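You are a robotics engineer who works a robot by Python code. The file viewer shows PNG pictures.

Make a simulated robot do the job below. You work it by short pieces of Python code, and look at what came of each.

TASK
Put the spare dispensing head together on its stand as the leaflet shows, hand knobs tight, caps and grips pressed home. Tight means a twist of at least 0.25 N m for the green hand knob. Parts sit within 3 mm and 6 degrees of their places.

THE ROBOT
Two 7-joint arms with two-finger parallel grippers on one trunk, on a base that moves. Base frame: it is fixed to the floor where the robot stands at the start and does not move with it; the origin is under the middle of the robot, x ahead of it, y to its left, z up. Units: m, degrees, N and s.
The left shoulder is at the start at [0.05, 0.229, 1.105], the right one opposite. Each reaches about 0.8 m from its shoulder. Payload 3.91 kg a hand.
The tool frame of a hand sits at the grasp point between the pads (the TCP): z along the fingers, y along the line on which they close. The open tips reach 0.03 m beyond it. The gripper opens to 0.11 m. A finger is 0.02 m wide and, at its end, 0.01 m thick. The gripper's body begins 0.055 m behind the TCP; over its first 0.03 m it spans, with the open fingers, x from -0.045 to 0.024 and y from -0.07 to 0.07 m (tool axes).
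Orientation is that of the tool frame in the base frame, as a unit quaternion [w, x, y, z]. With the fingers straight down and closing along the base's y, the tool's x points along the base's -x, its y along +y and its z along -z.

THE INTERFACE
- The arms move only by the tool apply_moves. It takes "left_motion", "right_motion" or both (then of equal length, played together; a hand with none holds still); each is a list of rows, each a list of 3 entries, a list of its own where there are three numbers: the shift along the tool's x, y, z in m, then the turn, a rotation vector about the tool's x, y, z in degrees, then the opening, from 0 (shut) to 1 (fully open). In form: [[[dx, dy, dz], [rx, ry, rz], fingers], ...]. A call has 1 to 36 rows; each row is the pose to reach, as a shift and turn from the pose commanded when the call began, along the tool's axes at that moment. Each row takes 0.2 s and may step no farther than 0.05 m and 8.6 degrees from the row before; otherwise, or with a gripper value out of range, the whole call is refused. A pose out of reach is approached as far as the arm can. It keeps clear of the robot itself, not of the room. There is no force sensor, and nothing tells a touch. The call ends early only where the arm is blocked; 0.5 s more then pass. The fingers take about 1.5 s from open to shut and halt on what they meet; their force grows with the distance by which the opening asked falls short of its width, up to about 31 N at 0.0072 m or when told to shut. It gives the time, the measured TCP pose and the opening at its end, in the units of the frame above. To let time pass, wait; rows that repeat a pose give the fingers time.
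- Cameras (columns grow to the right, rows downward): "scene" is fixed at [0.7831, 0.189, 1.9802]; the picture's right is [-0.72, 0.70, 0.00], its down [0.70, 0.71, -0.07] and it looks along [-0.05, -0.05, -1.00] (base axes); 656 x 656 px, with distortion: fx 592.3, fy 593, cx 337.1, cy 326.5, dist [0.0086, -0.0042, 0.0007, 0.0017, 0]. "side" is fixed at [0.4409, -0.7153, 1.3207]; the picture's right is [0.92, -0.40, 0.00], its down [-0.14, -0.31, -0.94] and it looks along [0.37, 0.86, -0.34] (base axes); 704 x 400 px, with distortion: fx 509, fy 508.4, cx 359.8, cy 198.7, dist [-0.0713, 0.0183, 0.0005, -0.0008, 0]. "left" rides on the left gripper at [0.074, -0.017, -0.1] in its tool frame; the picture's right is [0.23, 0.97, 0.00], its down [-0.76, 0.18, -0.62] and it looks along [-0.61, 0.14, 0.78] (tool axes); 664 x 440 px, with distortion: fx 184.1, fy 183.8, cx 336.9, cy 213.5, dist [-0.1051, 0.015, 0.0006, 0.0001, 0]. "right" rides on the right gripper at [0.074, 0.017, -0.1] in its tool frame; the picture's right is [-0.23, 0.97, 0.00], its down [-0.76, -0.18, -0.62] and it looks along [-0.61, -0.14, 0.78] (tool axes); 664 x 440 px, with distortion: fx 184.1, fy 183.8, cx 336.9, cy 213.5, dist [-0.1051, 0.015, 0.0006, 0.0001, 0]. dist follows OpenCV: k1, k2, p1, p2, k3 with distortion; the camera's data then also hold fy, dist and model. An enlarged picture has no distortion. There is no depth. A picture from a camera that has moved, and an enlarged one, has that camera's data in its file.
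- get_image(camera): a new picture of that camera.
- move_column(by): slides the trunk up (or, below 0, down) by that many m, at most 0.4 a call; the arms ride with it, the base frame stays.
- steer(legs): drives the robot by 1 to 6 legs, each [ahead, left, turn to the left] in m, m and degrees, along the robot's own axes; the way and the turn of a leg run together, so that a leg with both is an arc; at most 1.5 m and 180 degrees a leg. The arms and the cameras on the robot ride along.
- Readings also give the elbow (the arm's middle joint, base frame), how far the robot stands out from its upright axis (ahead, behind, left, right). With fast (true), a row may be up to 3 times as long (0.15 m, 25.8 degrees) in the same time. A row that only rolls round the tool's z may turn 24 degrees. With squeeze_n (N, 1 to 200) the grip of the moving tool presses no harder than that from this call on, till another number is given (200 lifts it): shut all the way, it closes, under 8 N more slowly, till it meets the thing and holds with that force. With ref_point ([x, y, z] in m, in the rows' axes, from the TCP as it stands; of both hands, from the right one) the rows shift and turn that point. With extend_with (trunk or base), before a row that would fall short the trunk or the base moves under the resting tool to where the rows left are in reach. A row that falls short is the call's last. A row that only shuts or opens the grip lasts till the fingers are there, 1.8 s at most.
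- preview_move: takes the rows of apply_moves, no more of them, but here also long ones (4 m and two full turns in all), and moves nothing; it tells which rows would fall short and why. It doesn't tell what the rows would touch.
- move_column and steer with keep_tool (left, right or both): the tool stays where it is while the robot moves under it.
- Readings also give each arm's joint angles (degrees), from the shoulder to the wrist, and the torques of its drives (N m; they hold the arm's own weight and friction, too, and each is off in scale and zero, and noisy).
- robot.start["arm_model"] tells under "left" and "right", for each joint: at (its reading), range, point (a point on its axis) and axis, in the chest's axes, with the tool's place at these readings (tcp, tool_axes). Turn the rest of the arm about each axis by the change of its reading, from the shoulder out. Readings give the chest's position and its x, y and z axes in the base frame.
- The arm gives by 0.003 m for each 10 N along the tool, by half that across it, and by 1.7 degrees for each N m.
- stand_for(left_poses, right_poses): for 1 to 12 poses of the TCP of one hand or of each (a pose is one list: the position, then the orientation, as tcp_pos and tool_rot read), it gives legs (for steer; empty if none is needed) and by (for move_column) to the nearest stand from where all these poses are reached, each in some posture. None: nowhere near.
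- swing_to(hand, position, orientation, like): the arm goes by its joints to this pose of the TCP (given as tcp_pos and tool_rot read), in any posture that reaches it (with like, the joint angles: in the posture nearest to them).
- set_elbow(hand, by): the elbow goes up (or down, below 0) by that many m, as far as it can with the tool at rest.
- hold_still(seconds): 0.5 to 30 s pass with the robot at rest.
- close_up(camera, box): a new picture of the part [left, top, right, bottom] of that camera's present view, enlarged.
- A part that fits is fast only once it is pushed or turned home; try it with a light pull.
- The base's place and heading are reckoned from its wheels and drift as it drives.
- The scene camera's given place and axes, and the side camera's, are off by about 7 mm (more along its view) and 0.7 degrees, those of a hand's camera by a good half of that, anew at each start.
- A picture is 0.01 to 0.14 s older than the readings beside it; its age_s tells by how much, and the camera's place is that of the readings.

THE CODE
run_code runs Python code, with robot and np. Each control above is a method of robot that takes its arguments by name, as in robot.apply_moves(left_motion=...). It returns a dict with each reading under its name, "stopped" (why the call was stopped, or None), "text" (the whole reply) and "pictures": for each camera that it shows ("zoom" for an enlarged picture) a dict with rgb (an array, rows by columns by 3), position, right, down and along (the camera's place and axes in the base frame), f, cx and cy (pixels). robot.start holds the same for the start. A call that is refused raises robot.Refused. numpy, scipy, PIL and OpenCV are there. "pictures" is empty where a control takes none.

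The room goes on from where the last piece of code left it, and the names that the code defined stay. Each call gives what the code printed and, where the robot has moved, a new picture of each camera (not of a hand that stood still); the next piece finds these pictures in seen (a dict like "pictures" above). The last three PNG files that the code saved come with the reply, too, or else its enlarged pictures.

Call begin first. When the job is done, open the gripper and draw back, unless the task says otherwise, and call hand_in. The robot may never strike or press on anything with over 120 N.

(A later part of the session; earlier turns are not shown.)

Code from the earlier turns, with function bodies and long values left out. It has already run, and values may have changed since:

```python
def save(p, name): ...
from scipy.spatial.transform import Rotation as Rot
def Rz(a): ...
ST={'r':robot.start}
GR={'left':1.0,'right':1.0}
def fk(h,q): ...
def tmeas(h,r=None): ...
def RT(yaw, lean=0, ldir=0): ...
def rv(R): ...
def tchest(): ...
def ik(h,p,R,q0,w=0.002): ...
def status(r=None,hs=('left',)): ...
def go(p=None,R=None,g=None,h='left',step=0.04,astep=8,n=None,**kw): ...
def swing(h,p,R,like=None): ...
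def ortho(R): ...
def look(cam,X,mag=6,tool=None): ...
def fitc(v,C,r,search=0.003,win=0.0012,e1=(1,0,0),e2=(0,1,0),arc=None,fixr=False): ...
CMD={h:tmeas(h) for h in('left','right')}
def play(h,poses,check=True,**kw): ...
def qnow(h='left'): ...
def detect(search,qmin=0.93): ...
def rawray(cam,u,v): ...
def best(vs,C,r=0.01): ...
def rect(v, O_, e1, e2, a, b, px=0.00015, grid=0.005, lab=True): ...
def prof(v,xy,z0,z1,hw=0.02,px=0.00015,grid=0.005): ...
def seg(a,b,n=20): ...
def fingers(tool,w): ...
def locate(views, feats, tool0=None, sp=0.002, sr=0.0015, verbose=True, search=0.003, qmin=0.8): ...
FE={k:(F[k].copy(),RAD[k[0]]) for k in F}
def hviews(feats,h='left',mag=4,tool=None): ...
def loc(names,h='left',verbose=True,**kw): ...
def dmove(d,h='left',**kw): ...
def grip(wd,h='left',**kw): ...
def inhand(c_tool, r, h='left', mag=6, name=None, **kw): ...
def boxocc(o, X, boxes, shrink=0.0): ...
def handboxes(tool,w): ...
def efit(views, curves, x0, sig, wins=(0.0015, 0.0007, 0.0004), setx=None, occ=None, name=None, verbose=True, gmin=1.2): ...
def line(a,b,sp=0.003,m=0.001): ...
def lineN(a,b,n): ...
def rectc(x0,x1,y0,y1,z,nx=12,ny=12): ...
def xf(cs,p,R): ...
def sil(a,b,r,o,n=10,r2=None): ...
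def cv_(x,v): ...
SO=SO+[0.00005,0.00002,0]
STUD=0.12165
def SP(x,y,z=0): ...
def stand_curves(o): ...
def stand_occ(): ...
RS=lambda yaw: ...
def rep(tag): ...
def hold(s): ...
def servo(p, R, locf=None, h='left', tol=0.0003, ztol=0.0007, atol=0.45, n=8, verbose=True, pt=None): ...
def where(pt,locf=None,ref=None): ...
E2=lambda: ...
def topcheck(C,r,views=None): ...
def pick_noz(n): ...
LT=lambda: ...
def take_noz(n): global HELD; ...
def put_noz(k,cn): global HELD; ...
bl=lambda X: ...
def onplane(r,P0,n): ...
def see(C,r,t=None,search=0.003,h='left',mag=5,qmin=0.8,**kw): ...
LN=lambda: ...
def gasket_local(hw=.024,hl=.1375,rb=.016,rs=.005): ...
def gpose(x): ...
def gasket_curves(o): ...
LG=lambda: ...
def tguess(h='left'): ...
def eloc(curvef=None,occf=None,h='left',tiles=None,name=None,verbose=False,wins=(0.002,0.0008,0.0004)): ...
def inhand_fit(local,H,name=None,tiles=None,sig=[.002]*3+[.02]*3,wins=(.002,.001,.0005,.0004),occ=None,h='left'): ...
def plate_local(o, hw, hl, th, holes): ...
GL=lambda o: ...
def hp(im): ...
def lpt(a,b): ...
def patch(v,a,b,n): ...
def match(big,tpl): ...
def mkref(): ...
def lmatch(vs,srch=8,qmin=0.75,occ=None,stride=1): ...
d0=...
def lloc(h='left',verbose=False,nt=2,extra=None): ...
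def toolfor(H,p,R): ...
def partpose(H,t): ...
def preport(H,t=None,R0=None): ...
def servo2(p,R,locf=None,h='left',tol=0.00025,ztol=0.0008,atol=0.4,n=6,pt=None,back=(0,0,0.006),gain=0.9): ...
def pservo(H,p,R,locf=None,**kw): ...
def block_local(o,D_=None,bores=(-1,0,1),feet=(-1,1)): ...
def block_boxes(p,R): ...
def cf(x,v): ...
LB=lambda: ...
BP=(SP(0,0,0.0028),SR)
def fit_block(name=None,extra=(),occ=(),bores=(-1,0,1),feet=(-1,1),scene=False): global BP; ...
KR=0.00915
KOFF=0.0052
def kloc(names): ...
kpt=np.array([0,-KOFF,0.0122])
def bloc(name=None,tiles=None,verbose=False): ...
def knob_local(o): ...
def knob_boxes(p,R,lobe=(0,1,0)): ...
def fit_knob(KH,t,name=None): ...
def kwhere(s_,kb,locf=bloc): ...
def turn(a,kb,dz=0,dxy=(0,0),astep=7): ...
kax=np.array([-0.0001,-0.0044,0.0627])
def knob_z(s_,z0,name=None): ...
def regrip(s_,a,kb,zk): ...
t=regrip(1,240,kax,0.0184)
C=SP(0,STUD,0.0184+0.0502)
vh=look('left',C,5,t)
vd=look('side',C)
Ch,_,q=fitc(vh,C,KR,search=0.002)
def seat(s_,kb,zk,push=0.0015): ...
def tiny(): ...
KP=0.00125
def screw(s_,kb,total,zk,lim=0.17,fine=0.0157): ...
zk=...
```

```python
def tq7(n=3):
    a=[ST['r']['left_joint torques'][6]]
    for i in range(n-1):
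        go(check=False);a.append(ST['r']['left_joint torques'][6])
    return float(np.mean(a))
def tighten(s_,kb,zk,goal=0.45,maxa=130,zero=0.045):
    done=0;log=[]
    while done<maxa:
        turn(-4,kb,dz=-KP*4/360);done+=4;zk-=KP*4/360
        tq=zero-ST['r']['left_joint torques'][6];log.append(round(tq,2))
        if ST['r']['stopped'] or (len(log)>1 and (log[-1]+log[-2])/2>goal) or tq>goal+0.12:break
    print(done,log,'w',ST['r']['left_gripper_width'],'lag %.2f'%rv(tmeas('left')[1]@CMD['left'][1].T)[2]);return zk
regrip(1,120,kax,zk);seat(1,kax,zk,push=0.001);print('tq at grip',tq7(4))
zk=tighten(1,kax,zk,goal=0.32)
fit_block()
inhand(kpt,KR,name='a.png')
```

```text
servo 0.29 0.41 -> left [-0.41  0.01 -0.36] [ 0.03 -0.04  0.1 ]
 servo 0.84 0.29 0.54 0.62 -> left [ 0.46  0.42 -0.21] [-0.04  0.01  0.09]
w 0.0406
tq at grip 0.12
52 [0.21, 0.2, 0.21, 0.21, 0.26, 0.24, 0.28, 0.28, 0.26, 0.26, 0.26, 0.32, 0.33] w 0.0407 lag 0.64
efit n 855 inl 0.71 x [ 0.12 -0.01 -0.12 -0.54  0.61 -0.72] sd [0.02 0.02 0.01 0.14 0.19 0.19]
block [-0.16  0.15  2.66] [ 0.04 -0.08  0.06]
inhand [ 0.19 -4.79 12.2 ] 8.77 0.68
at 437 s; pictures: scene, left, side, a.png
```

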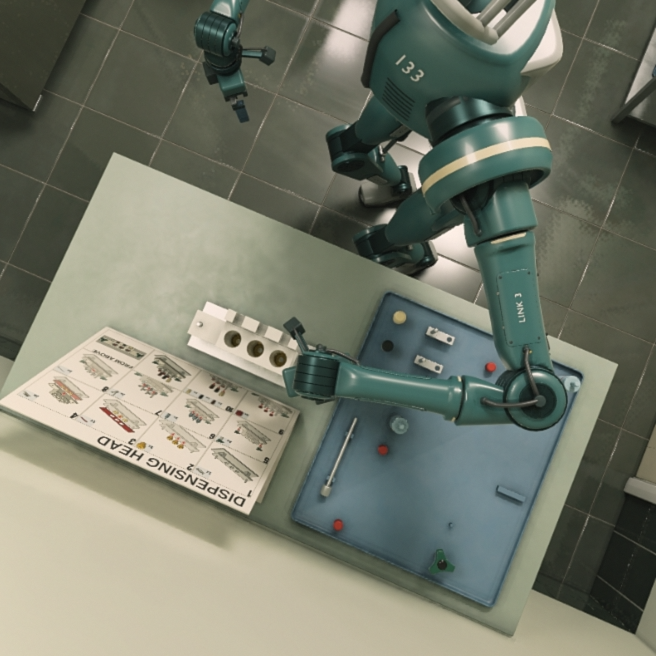

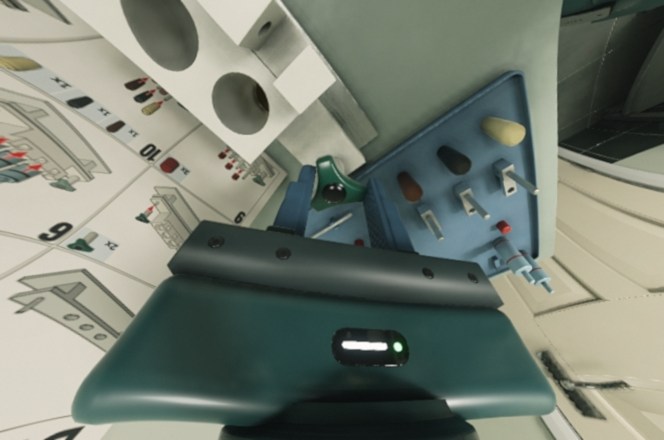

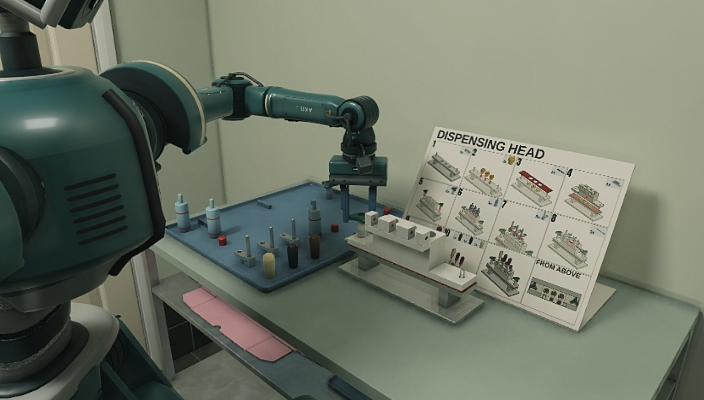

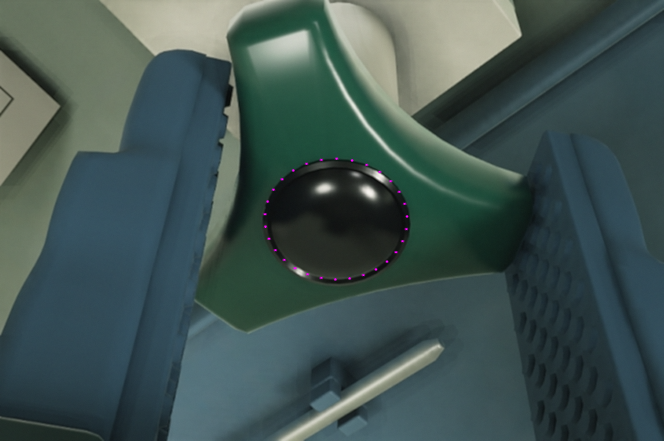

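```python
zk=tighten(1,kax,zk,goal=0.40,maxa=48);print('held',0.045-tq7(5))
turn(0.6,kax);grip(0.050);dmove([0,0,0.03],step=0.01);dmove([0,0,0.06]);HELD=[]
go([0.84,-0.05,1.04],RT(60));go([0.95,0.15,0.98],RT(110));status()
save(look('side',SP(0,STUD,0.04)).img,'a.png')
K0=FE['k0'][0]
for y,l in[(120.5,14),(60.5,14),(0.5,14),(120.5,18)]:
    R=RT(y,l,20);print(y,l,ik('left',K0-R@kpt,R,qnow())[:2])
```

```text
28 [0.34, 0.38, 0.35, 0.42, 0.32, 0.4, 0.41] w 0.0407 lag 0.92
held 0.251
left t 448.5 p [0.9484 0.1493 0.9789] err mm [-1.6 -0.7 -1.1] deg [-0.23  0.41  0.06] w 0.0495 
   q [40.9, 109.7, -66.0, 68.5, -66.7, 74.9, -60.9] tq [1.8, 11.91, 5.25, -1.69, -0.1, -0.16, 0.15] chz 1.1695 elb [0.66 0.18 1.24]
120.5 14 (array([ 37.4277,  93.723 , -70.2499,  48.8262, -70.8548,  55.146 , -55.7618]), np.float64(4.086025592207419e-05))
60.5 14 (array([  38.3239,   93.67  ,  -71.4547,   47.8326,  -70.006 ,   55.2047, -116.9807]), np.float64(0.0001472694850953315))
0.5 14 (array([ 113.1024,   97.2372, -130.1515,   52.2156,  -89.986 ,   61.3581, -170.    ]), np.float64(14.390749672963373))
120.5 18 (array([ 36.4756,  96.6097, -72.7419,  55.0244, -72.2708,  48.4605, -51.0079]), np.float64(3.694310454987772e-05))
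at 449 s; pictures: scene, left, side, a.png
```

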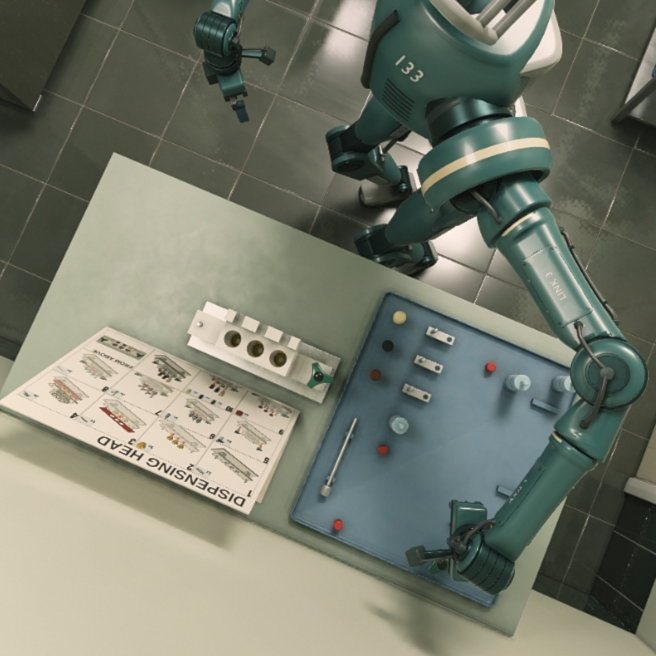

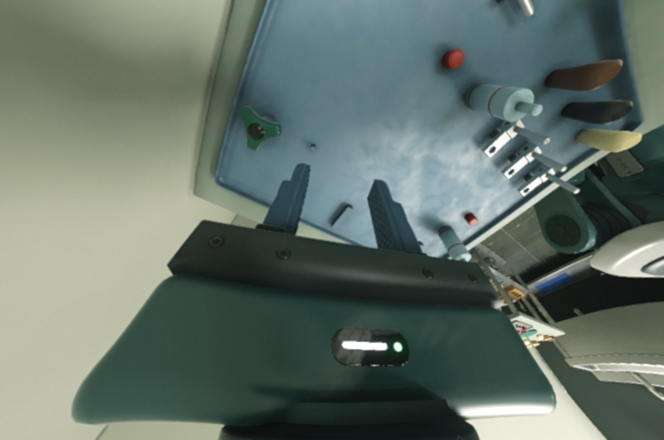

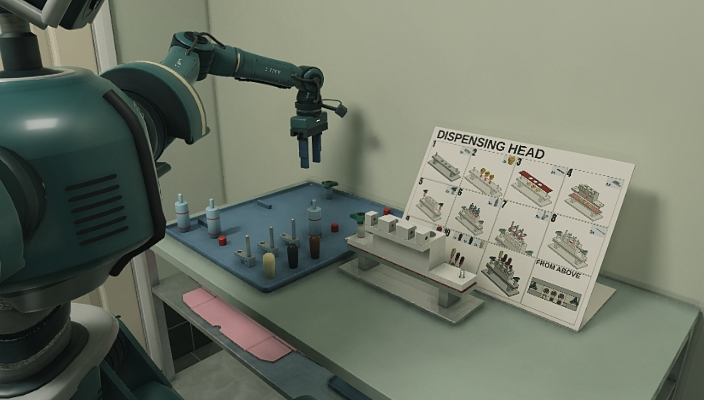

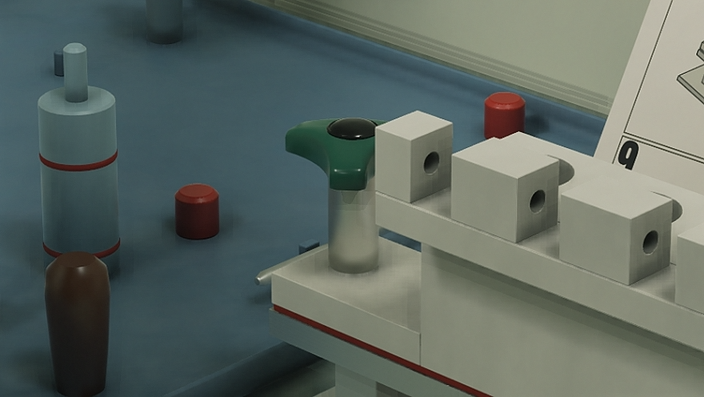

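```python
RK=RT(60.5,18,60.5);kg=np.array([0,KOFF-0.0005,0.019]);KG=K0-[0,0,0.0078]
print(ik('left',KG-RK@kg,RK,qnow())[:2])
go(KG+[-0.005,0,0.06]-RK@kg,RK,step=0.02)
L0=lambda:kloc(['k0'])
t=L0();print(t[0]-tguess()[0]);see(K0,KR,qmin=0.6)
go(KG+[0,0,0.03]-RK@kg,step=0.012);t=servo(KG+[0,0,0.03],RK,L0,pt=kg,tol=0.0007,n=4);status()
save(look('scene',[1.08,0.2,1.0],3).img,'a.png')
```

```text
(array([  44.4406,   86.7027,  -66.6696,   43.8729,  -93.0693,   66.3314, -108.7207]), np.float64(0.00019942815501749957))
[ 0.0014 -0.0008 -0.0002]
 see [-0.03  0.04  0.  ] r 8.76 q 0.7
 servo 3.26 1.17 0.48 -> left [-0.34  0.33 -0.67] [-0.1   0.2  -0.08]
left t 452.3 p [1.0377 0.171  0.9166] err mm [-1.4 -1.9 -0.3] deg [ 0.1  -0.2   0.08] w 0.0495 
   q [34.8, 89.2, -52.1, 46.6, -96.0, 70.4, -108.5] tq [4.53, 13.72, 3.8, -0.76, -0.22, -0.21, 0.11] chz 1.1695 elb [0.71 0.13 1.16]
at 452 s; pictures: scene, left, side, a.png
```

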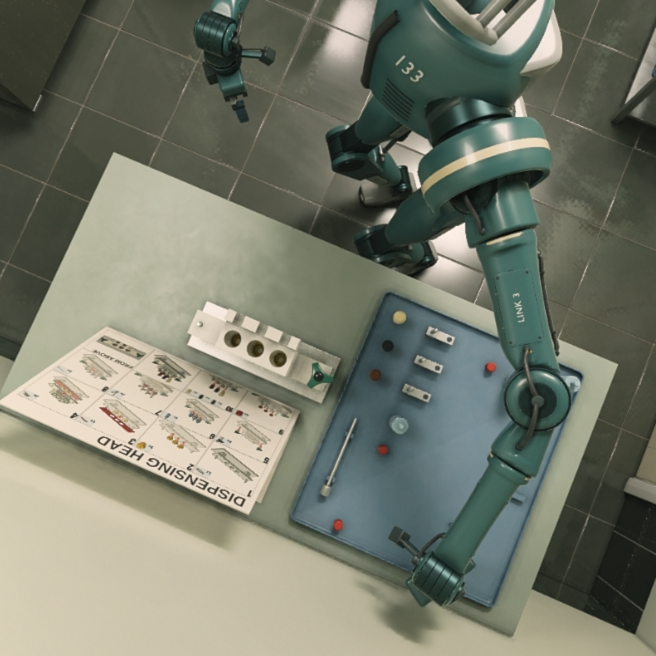

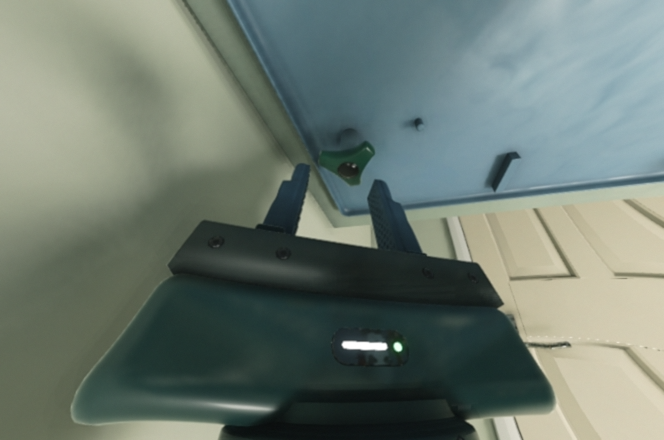

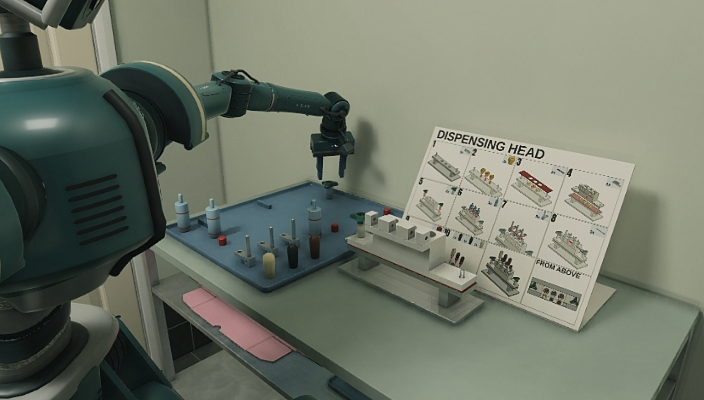

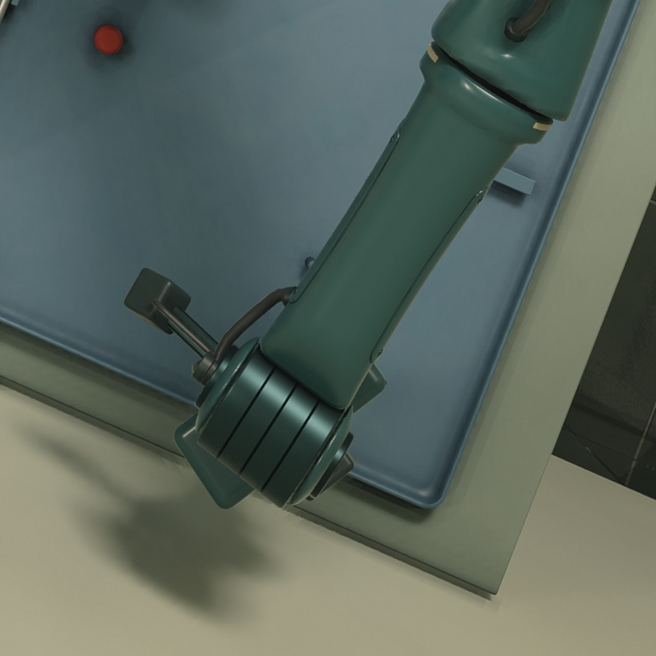

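```python
dmove([0,0,-0.03],step=0.008);tg=servo(KG,RK,L0,pt=kg,tol=0.0006,ztol=0.001,n=5);see(K0,KR,qmin=0.6)
w=grip(0,squeeze_n=8);print(w);w=grip(0,squeeze_n=200);print(w);assert 0.037<w<0.044
KH=(tg[1].T@(K0-[0,0,.0502]-tg[0]),tg[1].T@Rz(60.5+180))
dmove([0,0,0.025],step=0.005);go([0.95,0.13,1.0],step=0.025)
go([0.80,-0.05,1.09]);RKS=toolfor(KH,SP(0,-STUD,0.06),Rz(60.5+180))[1]
go(toolfor(KH,SP(0,-STUD,0.15),Rz(60.5+180))[0],RKS);go(toolfor(KH,SP(0,-STUD,0.06),Rz(60.5+180))[0],RKS,step=0.02)
HELD=[([0,KOFF,.02],[.028,.028,.018]),([0,KOFF,.045],[.02,.009,.018])]
t=lloc(verbose=True);status()
def fit_knob(KH,t,name=None,sz=.0005):
    c=KH[0]+KH[1]@[0,0,.042];p0=partpose(KH,t)
    vs=[look('left',p0[0]+[0,0,.03],5,t),look('side',p0[0]+[0,0,.02])];w=ST['r']['left_gripper_width']
    def W_(x):
        Rr=Rot.from_rotvec(x[3:]).as_matrix();return (c+x[:3]+Rr@(KH[0]-c),Rr@KH[1])
    def loc_(o):
        a0=np.arctan2(o[1],o[0]);a=a0+np.radians(np.linspace(-55,55,16))
        return knob_local(o)+[np.c_[.0082*np.cos(a),.0082*np.sin(a),0*a]]
    x=efit(vs,lambda x,v:xf(loc_((v.pose()[0]-p0[0])@p0[1]),*partpose(W_(x),t)),np.zeros(6),[.001,.001,sz,.02,.02,.006],wins=(.002,.001,.0005,.0004),occ=lambda x,v:handboxes(t,w)+knob_boxes(*p0)+block_boxes(*BP),name=name)
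    return W_(x)
KH=fit_knob(KH,t,'a.png');print(rv(partpose(KH,t)[1]@Rz(60.5+180).T))
```

```text
servo 1.80 0.48 -> left [-0.27  0.4  -0.17] [-0.12  0.19  0.  ]
 see [ 0.01 -0.02  0.  ] r 9.09 q 0.79
0.0418
0.0411
Traceback (most recent call last):
  File "code70", line 7, in <module>
    go(toolfor(KH,SP(0,-STUD,0.15),Rz(60.5+180))[0],RKS);go(toolfor(KH,SP(0,-STUD,0.06),Rz(60.5+180))[0],RKS,step=0.02)
    ~~^^^^^^^^^^^^^^^^^^^^^^^^^^^^^^^^^^^^^^^^^^^^^^^^^^
  File "code16", line 53, in go
    return play(h,[(a,b,g) for a,b in interp(p0,R0,p,R,step,astep,n)],**kw)
  File "code20", line 11, in play
    if 'short' in pv['text'] and 'no row' not in pv['text'].lower(): raise Short(pv['text'])
                                                                     ^^^^^^^^^^^^^^^^^^^^^^^
Short: left hand would fall short: row 10 (row 10: joint 1, 2 at its end (1 is at the shoulder); short by 0.026 m and 0.0 degrees; another posture of the arm reaches the last pose; with extend_with the robot looks for a place from which the rows are in reach)
at 460 s; pictures: scene, left, side, 1493_zoom.png, 1495_zoom.png, 1496_zoom.png
```

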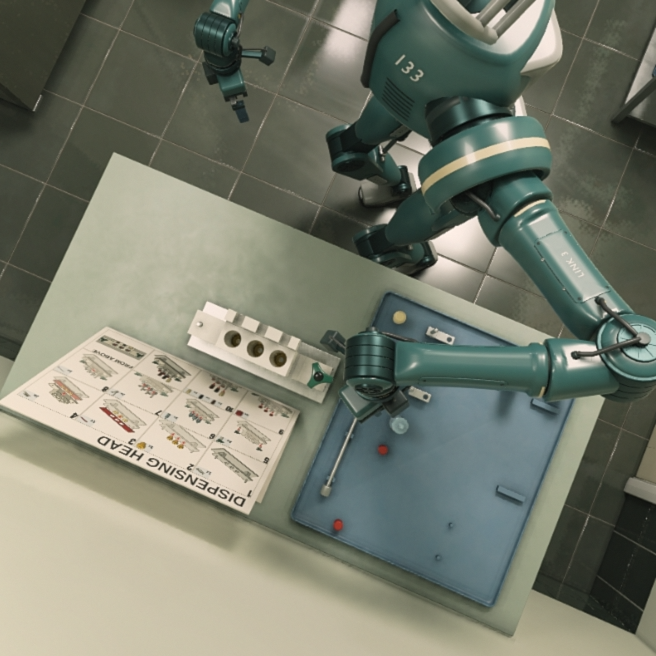

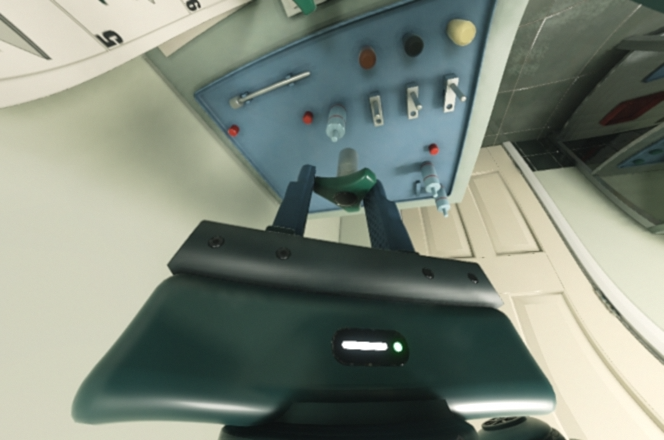

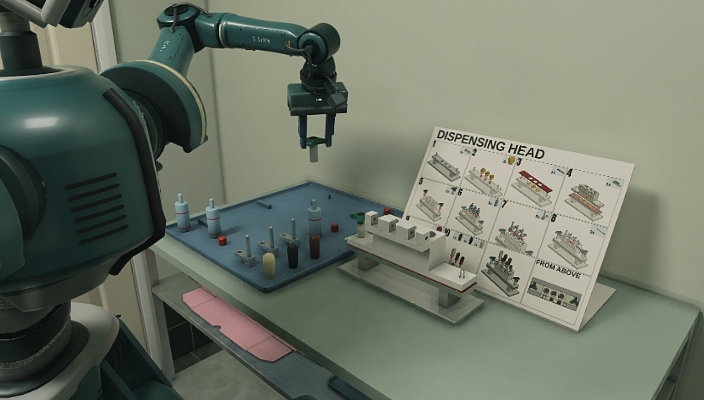

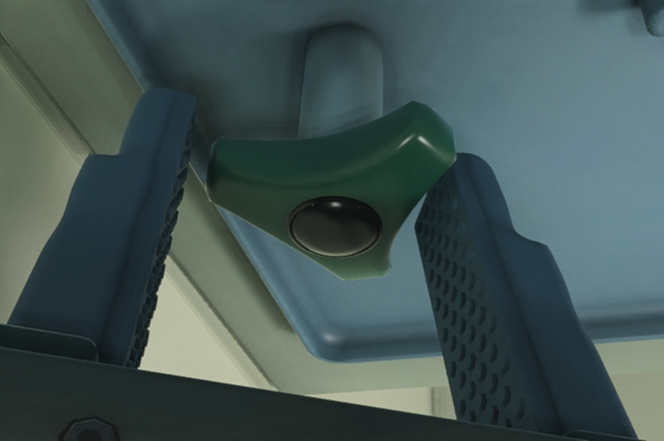

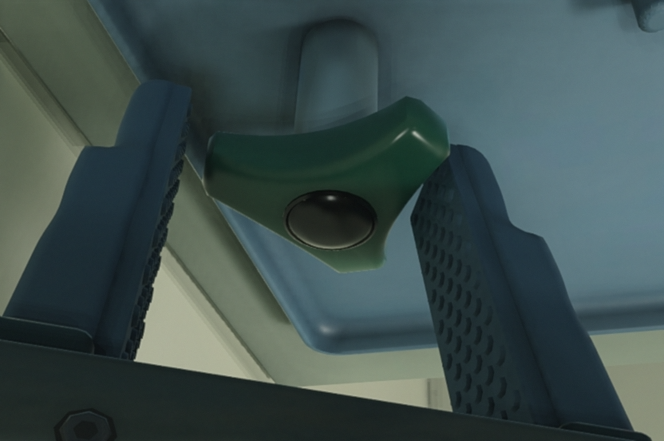

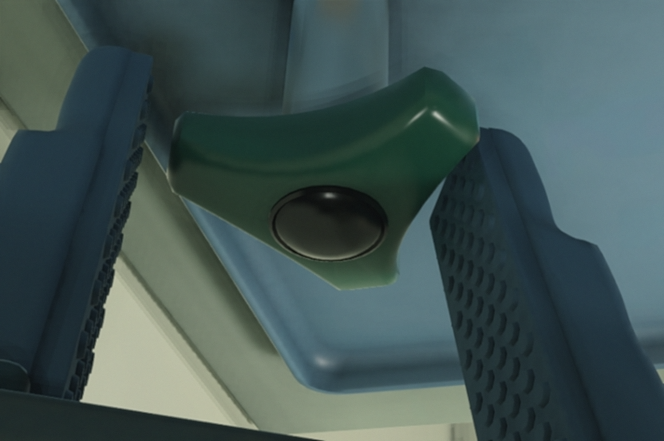

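```python
def elbow(z,h='left'):
    dz=z-ST['r'][h+'_elbow'][2]
    try: ST['r']=robot.set_elbow(hand=h,by=float(dz))
    except robot.Refused as e: print('elbow refused',e)
status();dmove([0,0,-0.04]);elbow(1.13);status()
RKW=Rz(60.5+180)
go(toolfor(KH,SP(-0.05,0,0.125),RKW)[0],RKS);go(toolfor(KH,SP(0,-STUD,0.12),RKW)[0],RKS);go(toolfor(KH,SP(0,-STUD,0.06),RKW)[0],RKS,step=0.02)
HELD=[([0,KOFF,.02],[.028,.028,.018]),([0,KOFF,.045],[.02,.009,.018])]
t=lloc(verbose=True);status()
def fit_knob(KH,t,name=None,sz=.0005):
    c=KH[0]+KH[1]@[0,0,.042];p0=partpose(KH,t)
    vs=[look('left',p0[0]+[0,0,.03],5,t),look('side',p0[0]+[0,0,.02])];w=ST['r']['left_gripper_width']
    def W_(x):
        Rr=Rot.from_rotvec(x[3:]).as_matrix();return (c+x[:3]+Rr@(KH[0]-c),Rr@KH[1])
    def loc_(o):
        a0=np.arctan2(o[1],o[0]);a=a0+np.radians(np.linspace(-55,55,16))
        return knob_local(o)+[np.c_[.0082*np.cos(a),.0082*np.sin(a),0*a]]
    x=efit(vs,lambda x,v:xf(loc_((v.pose()[0]-p0[0])@p0[1]),*partpose(W_(x),t)),np.zeros(6),[.001,.001,sz,.02,.02,.006],wins=(.002,.001,.0005,.0004),occ=lambda x,v:handboxes(t,w)+knob_boxes(*p0)+block_boxes(*BP),name=name)
    return W_(x)
KH=fit_knob(KH,t,'a.png');print(rv(partpose(KH,t)[1]@RKW.T))
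```

```text
left t 460.1 p [ 0.7999 -0.0519  1.0909] err mm [-0.1 -1.9  0.9] deg [0.13 0.05 0.12] w 0.0411 
   q [30.8, 117.0, -25.7, 122.8, -80.3, 95.6, -50.8] tq [3.95, 8.21, 5.63, -2.07, -0.25, 0.3, 0.16] chz 1.1718 elb [0.65 0.17 1.29]
left t 463.3 p [ 0.7977 -0.0484  1.0516] err mm [-2.3  1.6  1.6] deg [-0.08  0.02 -0.14] w 0.041 
   q [89.3, 101.0, -75.5, 124.8, -95.6, 113.6, -49.0] tq [4.26, 0.0, 5.0, -0.46, -0.3, 0.14, 0.06] chz 1.1656 elb [0.67 0.18 1.17]
Traceback (most recent call last):
  File "code71", line 8, in <module>
    go(toolfor(KH,SP(-0.05,0,0.125),RKW)[0],RKS);go(toolfor(KH,SP(0,-STUD,0.12),RKW)[0],RKS);go(toolfor(KH,SP(0,-STUD,0.06),RKW)[0],RKS,step=0.02)
                                                 ~~^^^^^^^^^^^^^^^^^^^^^^^^^^^^^^^^^^^^^^^^^
  File "code16", line 53, in go
    return play(h,[(a,b,g) for a,b in interp(p0,R0,p,R,step,astep,n)],**kw)
  File "code20", line 11, in play
    if 'short' in pv['text'] and 'no row' not in pv['text'].lower(): raise Short(pv['text'])
                                                                     ^^^^^^^^^^^^^^^^^^^^^^^
Short: left hand would fall short: row 4 (row 4: joint 1, 2 at its end (1 is at the shoulder); short by 0.029 m and 0.0 degrees; another posture of the arm reaches the last pose; with extend_with the robot looks for a place from which the rows are in reach)
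at 467 s; pictures: scene, left, side
```

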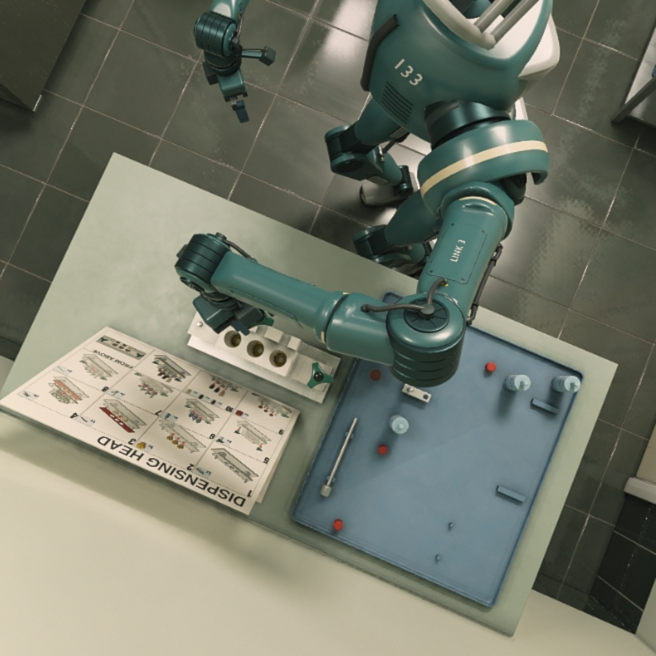

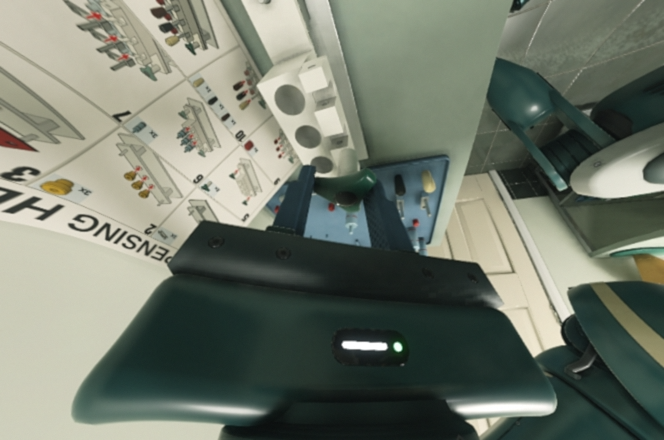

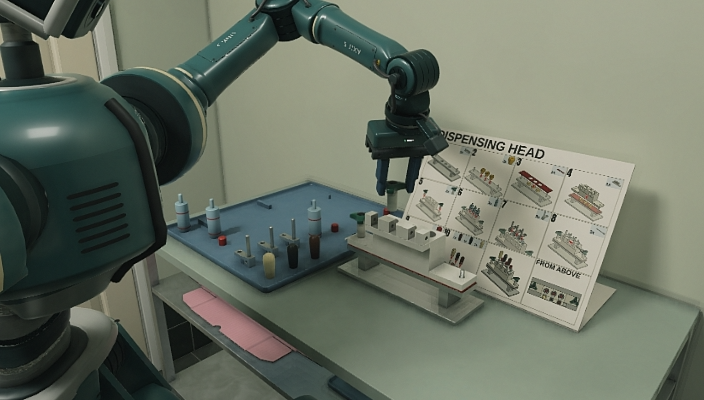

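```python
status()
for y in(60.5,30,0,-30,-60,120,180):
    p,R=toolfor(KH,SP(0,-STUD,0.03),Rz(y+180))
    for q0 in(qnow(),np.array([90,50,-100,80,-90,85,-40.])):
        q,e,el,wr=ik('left',p,R,q0);print(y,np.round(q),round(e,2),np.round(el,2))
```

```text
left t 467.0 p [ 0.7676 -0.2974  1.0592] err mm [-0.4 -2.9 -1.7] deg [-0.22  0.17  0.18] w 0.041 
   q [-42.7, 138.7, 40.1, 102.7, -67.2, 87.1, -27.1] tq [12.27, 3.56, 4.72, -2.26, -0.27, 0.2, 0.13] chz 1.1611 elb [ 0.73 -0.06  1.33]
60.5 [-64. 145.  49.  84. -75.  79. -31.] 49.63 [ 0.75 -0.13  1.26]
60.5 [  95.   31. -103.   67.  -92.   98.  -34.] 0.0 [ 0.75 -0.17  1.18]
30 [-64. 145.  49.  88. -82.  74. -55.] 30.22 [ 0.74 -0.13  1.26]
30 [  97.   35. -104.   79.  -98.   91.  -56.] 0.0 [ 0.76 -0.15  1.19]
0 [-64. 145.  48.  90. -87.  67. -80.] 4.85 [ 0.75 -0.13  1.26]
0 [  98.   41. -104.   89. -102.   84.  -81.] 0.0 [ 0.77 -0.12  1.19]
-30 [ -61.  141.   44.   95.  -86.   56. -109.] 0.0 [ 0.75 -0.11  1.27]
-30 [  98.   48. -103.   95. -103.   75. -110.] 0.0 [ 0.77 -0.08  1.19]
-60 [ -63.  134.   48.   96.  -83.   52. -145.] 0.0 [ 0.76 -0.07  1.25]
-60 [  95.   53.  -99.   96.  -98.   69. -145.] 0.0 [ 0.77 -0.05  1.18]
120 [-64. 145.  44.  74. -56.  81.  14.] 57.23 [ 0.75 -0.13  1.26]
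120 [  93.   28. -100.   51.  -79.  103.   12.] 0.0 [ 0.74 -0.18  1.17]
180 [-64. 145.  38.  69. -37.  73.  61.] 22.95 [ 0.75 -0.13  1.26]
180 [  94.   39. -101.   60.  -66.   91.   69.] 0.0 [ 0.76 -0.13  1.17]
at 467 s; pictures: none, as the robot has not moved
```

```python
def simpath(qa,qb,h='left',n=11):
    c,Rc=tchest();out=[]
    for s_ in np.linspace(0,1,n):
        p,R,pts,_=fk(h,qa+(qb-qa)*s_);out.append(np.r_[c+Rc@p,c+Rc@pts[3],np.degrees(np.arccos(-(Rc@R)[2,2]))])
    return np.round(np.array(out),2)
R30=toolfor(KH,SP(0,0,0),Rz(10+180))[1]
go([0.72,-0.27,1.09],R30);status()
qb,e,el,wr=ik('left',[0.72,-0.30,1.09],R30,np.array([110,55,-110,100,-90,85,-60.]));print(qb,e)
print(simpath(qnow(),qb))
```

```text
left t 468.9 p [ 0.7189 -0.2701  1.0899] err mm [-1.1 -0.1 -0.1] deg [ 0.    0.14 -0.19] w 0.041 
   q [-31.9, 127.9, 44.7, 124.0, -76.6, 85.7, -62.7] tq [8.26, 5.11, 5.16, -2.78, -0.27, 0.15, 0.18] chz 1.1615 elb [0.72 0.01 1.33]
[ 122.1089   54.5896 -106.0888  118.9756  -84.7345   99.9665  -59.453 ] 2.5613512366645564e-05
[[ 0.72 -0.27  1.09  0.72  0.01  1.33 18.06]
 [ 0.76 -0.22  1.1   0.7   0.07  1.32 18.01]
 [ 0.78 -0.18  1.1   0.69  0.11  1.29 14.76]
 [ 0.79 -0.16  1.09  0.69  0.14  1.25 10.24]
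 [ 0.79 -0.16  1.07  0.7   0.15  1.21  7.69]
 [ 0.77 -0.18  1.05  0.71  0.14  1.17  9.  ]
 [ 0.76 -0.21  1.04  0.73  0.11  1.15 10.55]
 [ 0.74 -0.25  1.04  0.75  0.07  1.15  9.59]
 [ 0.72 -0.28  1.05  0.76  0.03  1.17  5.99]
 [ 0.71 -0.29  1.07  0.77 -0.    1.21  7.53]
 [ 0.72 -0.3   1.09  0.76 -0.02  1.26 18.2 ]]
at 469 s; pictures: scene, left, side
```

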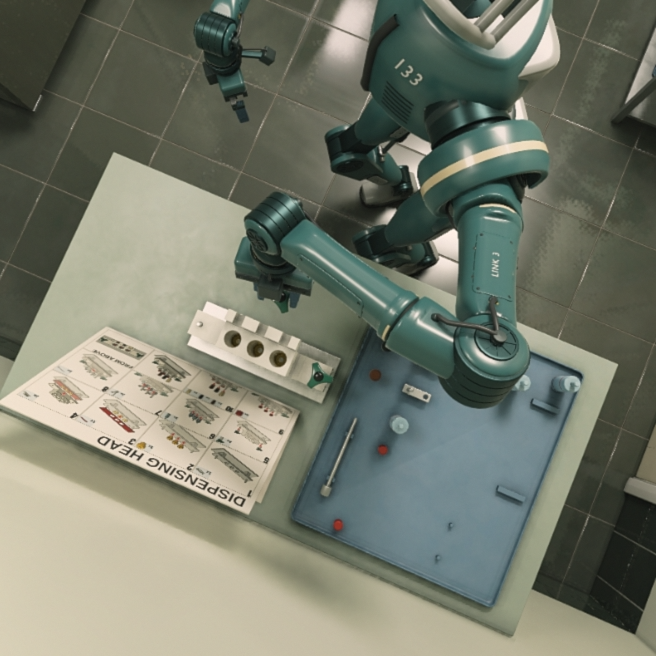

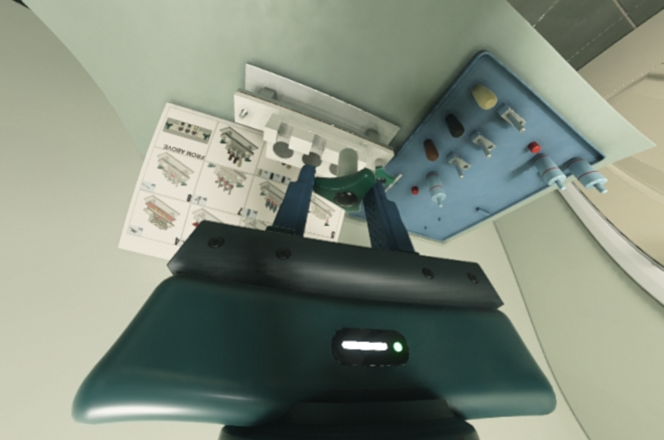

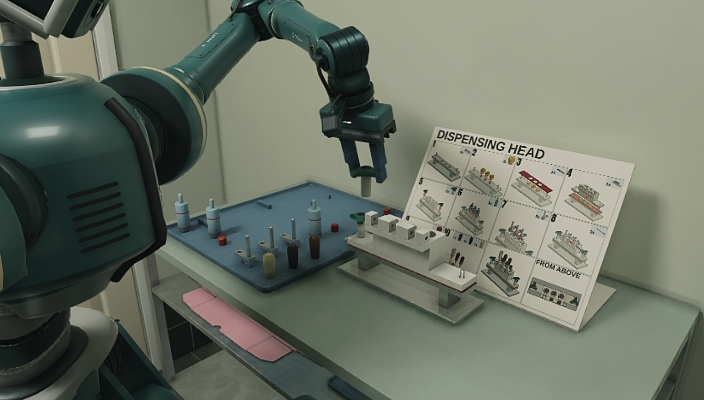

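```python
dmove([0,0,0.03])
qb,e,el,wr=ik('left',[0.72,-0.30,1.12],R30,qb);print(qb,e,simpath(qnow(),qb)[:,2].min())
swing('left',[0.72,-0.30,1.12],R30,like=qb);status()
RKW=Rz(30+180);pp_,RKS=toolfor(KH,SP(0,-STUD,0.13),RKW)
go(pp_,RKS);go(toolfor(KH,SP(0,-STUD,0.06),RKW)[0],RKS,step=0.02)
HELD=[([0,KOFF,.02],[.028,.028,.018]),([0,KOFF,.045],[.02,.009,.018])]
t=lloc(verbose=True);status()
def fit_knob(KH,t,name=None,sz=.0005):
    c=KH[0]+KH[1]@[0,0,.042];p0=partpose(KH,t)
    vs=[look('left',p0[0]+[0,0,.03],5,t),look('side',p0[0]+[0,0,.02])];w=ST['r']['left_gripper_width']
    def W_(x):
        Rr=Rot.from_rotvec(x[3:]).as_matrix();return (c+x[:3]+Rr@(KH[0]-c),Rr@KH[1])
    def loc_(o):
        a0=np.arctan2(o[1],o[0]);a=a0+np.radians(np.linspace(-55,55,16))
        return knob_local(o)+[np.c_[.0082*np.cos(a),.0082*np.sin(a),0*a]]
    x=efit(vs,lambda x,v:xf(loc_((v.pose()[0]-p0[0])@p0[1]),*partpose(W_(x),t)),np.zeros(6),[.001,.001,sz,.02,.02,.006],wins=(.002,.001,.0005,.0004),occ=lambda x,v:handboxes(t,w)+knob_boxes(*p0)+block_boxes(*BP),name=name)
    return W_(x)
KH=fit_knob(KH,t,'a.png');print(rv(partpose(KH,t)[1]@RKW.T))
```

```text
[ 125.0481   53.9575 -104.1337  116.9735  -81.3972  103.1469  -60.9483] 6.9689344963843514e-06 1.07
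Traceback (most recent call last):
  File "code74", line 4, in <module>
    swing('left',[0.72,-0.30,1.12],R30,like=qb);status()
    ~~~~~^^^^^^^^^^^^^^^^^^^^^^^^^^^^^^^^^^^^^^
  File "code16", line 56, in swing
    r=robot.swing_to(hand=h,position=[float(a) for a in T0@np.array(p)],orientation=R2q(T0@R),**kw);ST['r']=r
Refused: it found no way there; nothing moved
at 469 s; pictures: scene, left, side
```

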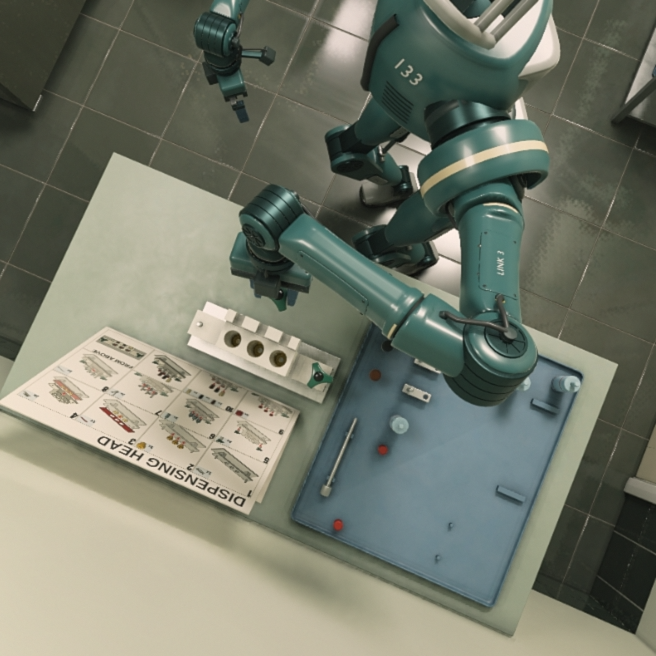

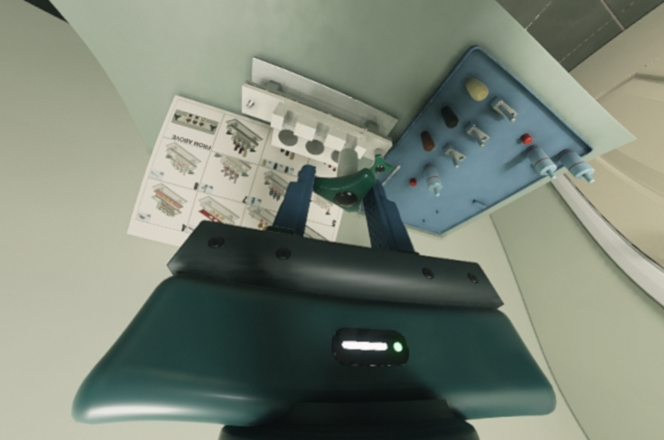

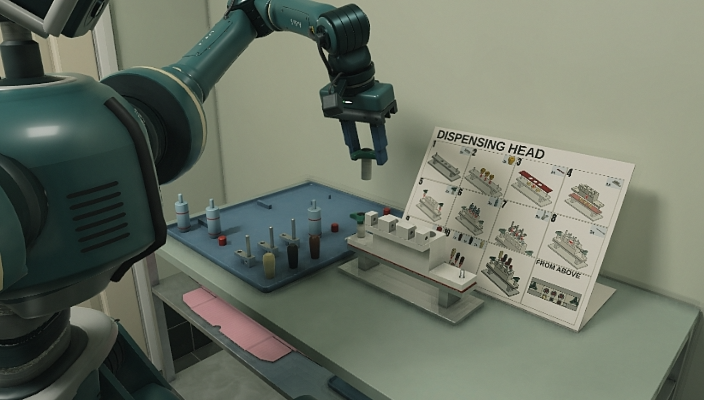

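```python
def swingq(q,h='left'):
    c,Rc=tchest();p,R,_,_=fk(h,q);return swing(h,c+Rc@p,ortho(Rc@R),like=q)
qa=qnow();qm=qa+(qb-qa)*0.55
swingq(qm);status()
swing('left',[0.72,-0.30,1.12],R30,like=qb);status()
RKW=Rz(30+180);pp_,RKS=toolfor(KH,SP(0,-STUD,0.13),RKW)
go(pp_,RKS);go(toolfor(KH,SP(0,-STUD,0.06),RKW)[0],RKS,step=0.02)
HELD=[([0,KOFF,.02],[.028,.028,.018]),([0,KOFF,.045],[.02,.009,.018])]
t=lloc(verbose=True);status()
def fit_knob(KH,t,name=None,sz=.0005):
    c=KH[0]+KH[1]@[0,0,.042];p0=partpose(KH,t)
    vs=[look('left',p0[0]+[0,0,.03],5,t),look('side',p0[0]+[0,0,.02])];w=ST['r']['left_gripper_width']
    def W_(x):
        Rr=Rot.from_rotvec(x[3:]).as_matrix();return (c+x[:3]+Rr@(KH[0]-c),Rr@KH[1])
    def loc_(o):
        a0=np.arctan2(o[1],o[0]);a=a0+np.radians(np.linspace(-55,55,16))
        return knob_local(o)+[np.c_[.0082*np.cos(a),.0082*np.sin(a),0*a]]
    x=efit(vs,lambda x,v:xf(loc_((v.pose()[0]-p0[0])@p0[1]),*partpose(W_(x),t)),np.zeros(6),[.001,.001,sz,.02,.02,.006],wins=(.002,.001,.0005,.0004),occ=lambda x,v:handboxes(t,w)+knob_boxes(*p0)+block_boxes(*BP),name=name)
    return W_(x)
KH=fit_knob(KH,t,'a.png');print(rv(partpose(KH,t)[1]@RKW.T))
```

```text
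left t 472.9 p [ 0.7706 -0.1942  1.067 ] err mm [-0.2 -0.5 -0.8] deg [0.07 0.18 0.09] w 0.0409 
   q [44.5, 85.7, -24.8, 118.5, -78.8, 98.4, -62.7] tq [7.53, 6.86, 6.19, -0.61, 0.03, -0.18, 0.14] chz 1.1653 elb [0.72 0.12 1.16]
left t 476.1 p [ 0.7197 -0.2996  1.1207] err mm [-0.3  0.4  0.7] deg [-0.15  0.14  0.04] w 0.0409 
   q [121.2, 54.6, -100.1, 116.9, -82.9, 104.8, -60.7] tq [10.18, -1.7, 5.86, -1.68, -0.38, 0.11, 0.11] chz 1.1655 elb [ 0.76 -0.03  1.26]
lloc n 120 res 0.039 [ 0.26 -0.2  -0.89  1.47 -1.28 -2.24]
left t 478.6 p [ 0.8155 -0.4139  0.9961] err mm [0.2 1.3 0.2] deg [-0.15 -0.12  0.27] w 0.041 
   q [102.5, 35.2, -107.7, 79.6, -93.6, 91.5, -56.7] tq [15.88, -0.05, 6.13, -1.03, -0.41, 0.1, 0.13] chz 1.1634 elb [ 0.75 -0.15  1.22]
efit n 156 inl 0.84 x [-0.78 -0.19  1.08 -2.75  4.38  0.48] sd [0.05 0.02 0.07 2.1  1.16 5.93]
[-0.0597  0.1022  0.1655]
at 479 s; pictures: scene, left, side, a.png
```

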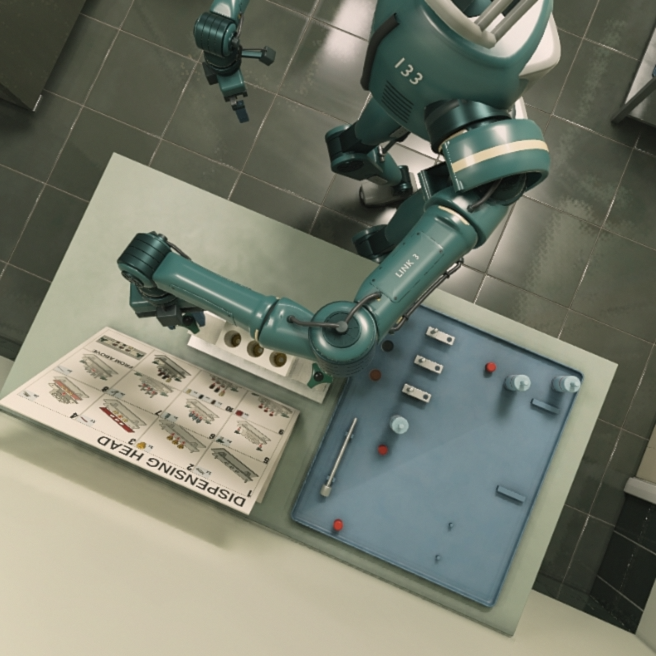

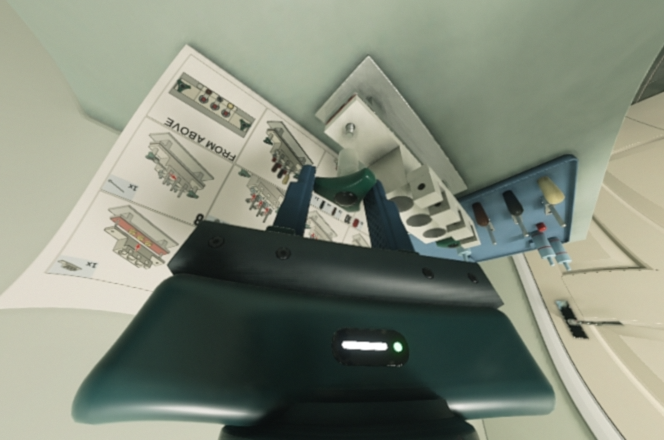

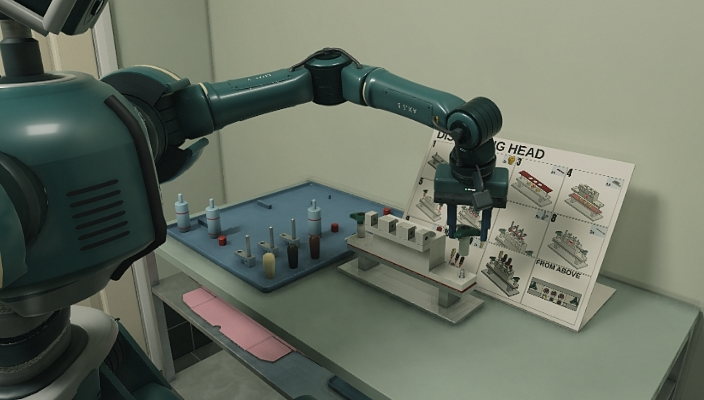

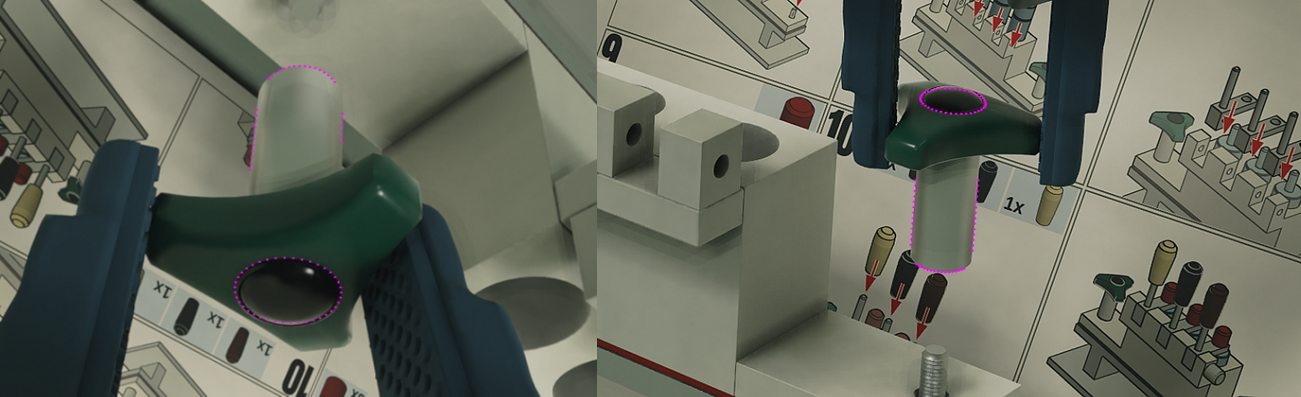

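```python
RKW=Rz(-20+180);go(*toolfor(KH,SP(0,-STUD,0.05),RKW));t=lloc(verbose=True)
KH=fit_knob(KH,t,'a.png');print(rv(partpose(KH,t)[1]@RKW.T))
KH=(KH[0],KH[1]);pp_,RKS=toolfor(KH,SP(0,-STUD,0.034),RKW);go(pp_,RKS,step=0.008)
t=servo(SP(0,-STUD,0.031),RKS,lloc,pt=KH[0],tol=0.00035,atol=0.7)
for i in range(8):
    dmove([0,0,-0.002],check=False);X,d=kwhere(-1,KH[0],lloc)
    if i==0:d0=d[2]
    if d[2]-d0>0.0015:break
vd=look('side',SP(0,-STUD,.04));save(prof(vd,SP(0,-STUD),SO[2]+0.01,SO[2]+0.08,0.032,0.00013),'b.png')
```

```text
lloc n 70 res 0.040 [ 0.1   0.68  0.94 -1.01  0.18 -1.15]
efit n 128 inl 0.88 x [ 0.03 -0.02 -0.24 -0.78 -1.97 -0.3 ] sd [0.03 0.03 0.05 2.16 1.06 5.95]
[-0.0206 -0.202   0.1287]
 servo 0.65 0.21 -> left [ 0.19 -0.1  -0.21] [-0.02  0.16 -0.11]
 knob [-0.15  0.4  28.58] t-c [-0.  -0.  -0.9] yaw -20.0 rot [ 0.04 -0.19  0.1 ] tq [14.19, -0.69, 6.48, -0.68, -0.42, -0.2, 0.11] w 0.041
 knob [ 0.15 -0.45 27.16] t-c [ 0.3 -0.9 -0.3] yaw -20.0 rot [ 0.03 -0.21  0.06] tq [14.99, 0.01, 6.47, -0.53, -0.48, -0.1, 0.13] w 0.041
 knob [ 0.5  -0.14 25.11] t-c [ 0.6 -0.6 -0.4] yaw -20.0 rot [-0.01 -0.16  0.1 ] tq [13.75, -0.96, 6.54, -0.99, -0.39, -0.18, 0.12] w 0.041
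 knob [ 0.64 -0.15 23.46] t-c [ 0.8 -0.6 -0. ] yaw -20.0 rot [-0.01 -0.18  0.07] tq [14.17, -0.85, 6.51, -0.86, -0.38, -0.18, 0.12] w 0.0408
 knob [ 0.63 -0.09 21.12] t-c [ 0.8 -0.5 -0.4] yaw -20.0 rot [-0.03 -0.16  0.03] tq [14.06, -0.69, 6.45, -0.92, -0.44, -0.12, 0.15] w 0.0408
 knob [ 0.2  -0.05 18.81] t-c [ 0.3 -0.5 -0.7] yaw -19.9 rot [0.05 0.   0.13] tq [15.23, 0.08, 7.3, -1.06, -0.53, -0.27, 0.02] w 0.0408
 knob [ 0.23  0.11 18.77] t-c [ 0.4 -0.3  1.3] yaw -20.0 rot [-0.02 -0.03  0.08] tq [12.99, -0.85, 6.07, -1.06, -0.42, -0.24, 0.09] w 0.0408
at 485 s; pictures: scene, left, side, a.png, b.png
```

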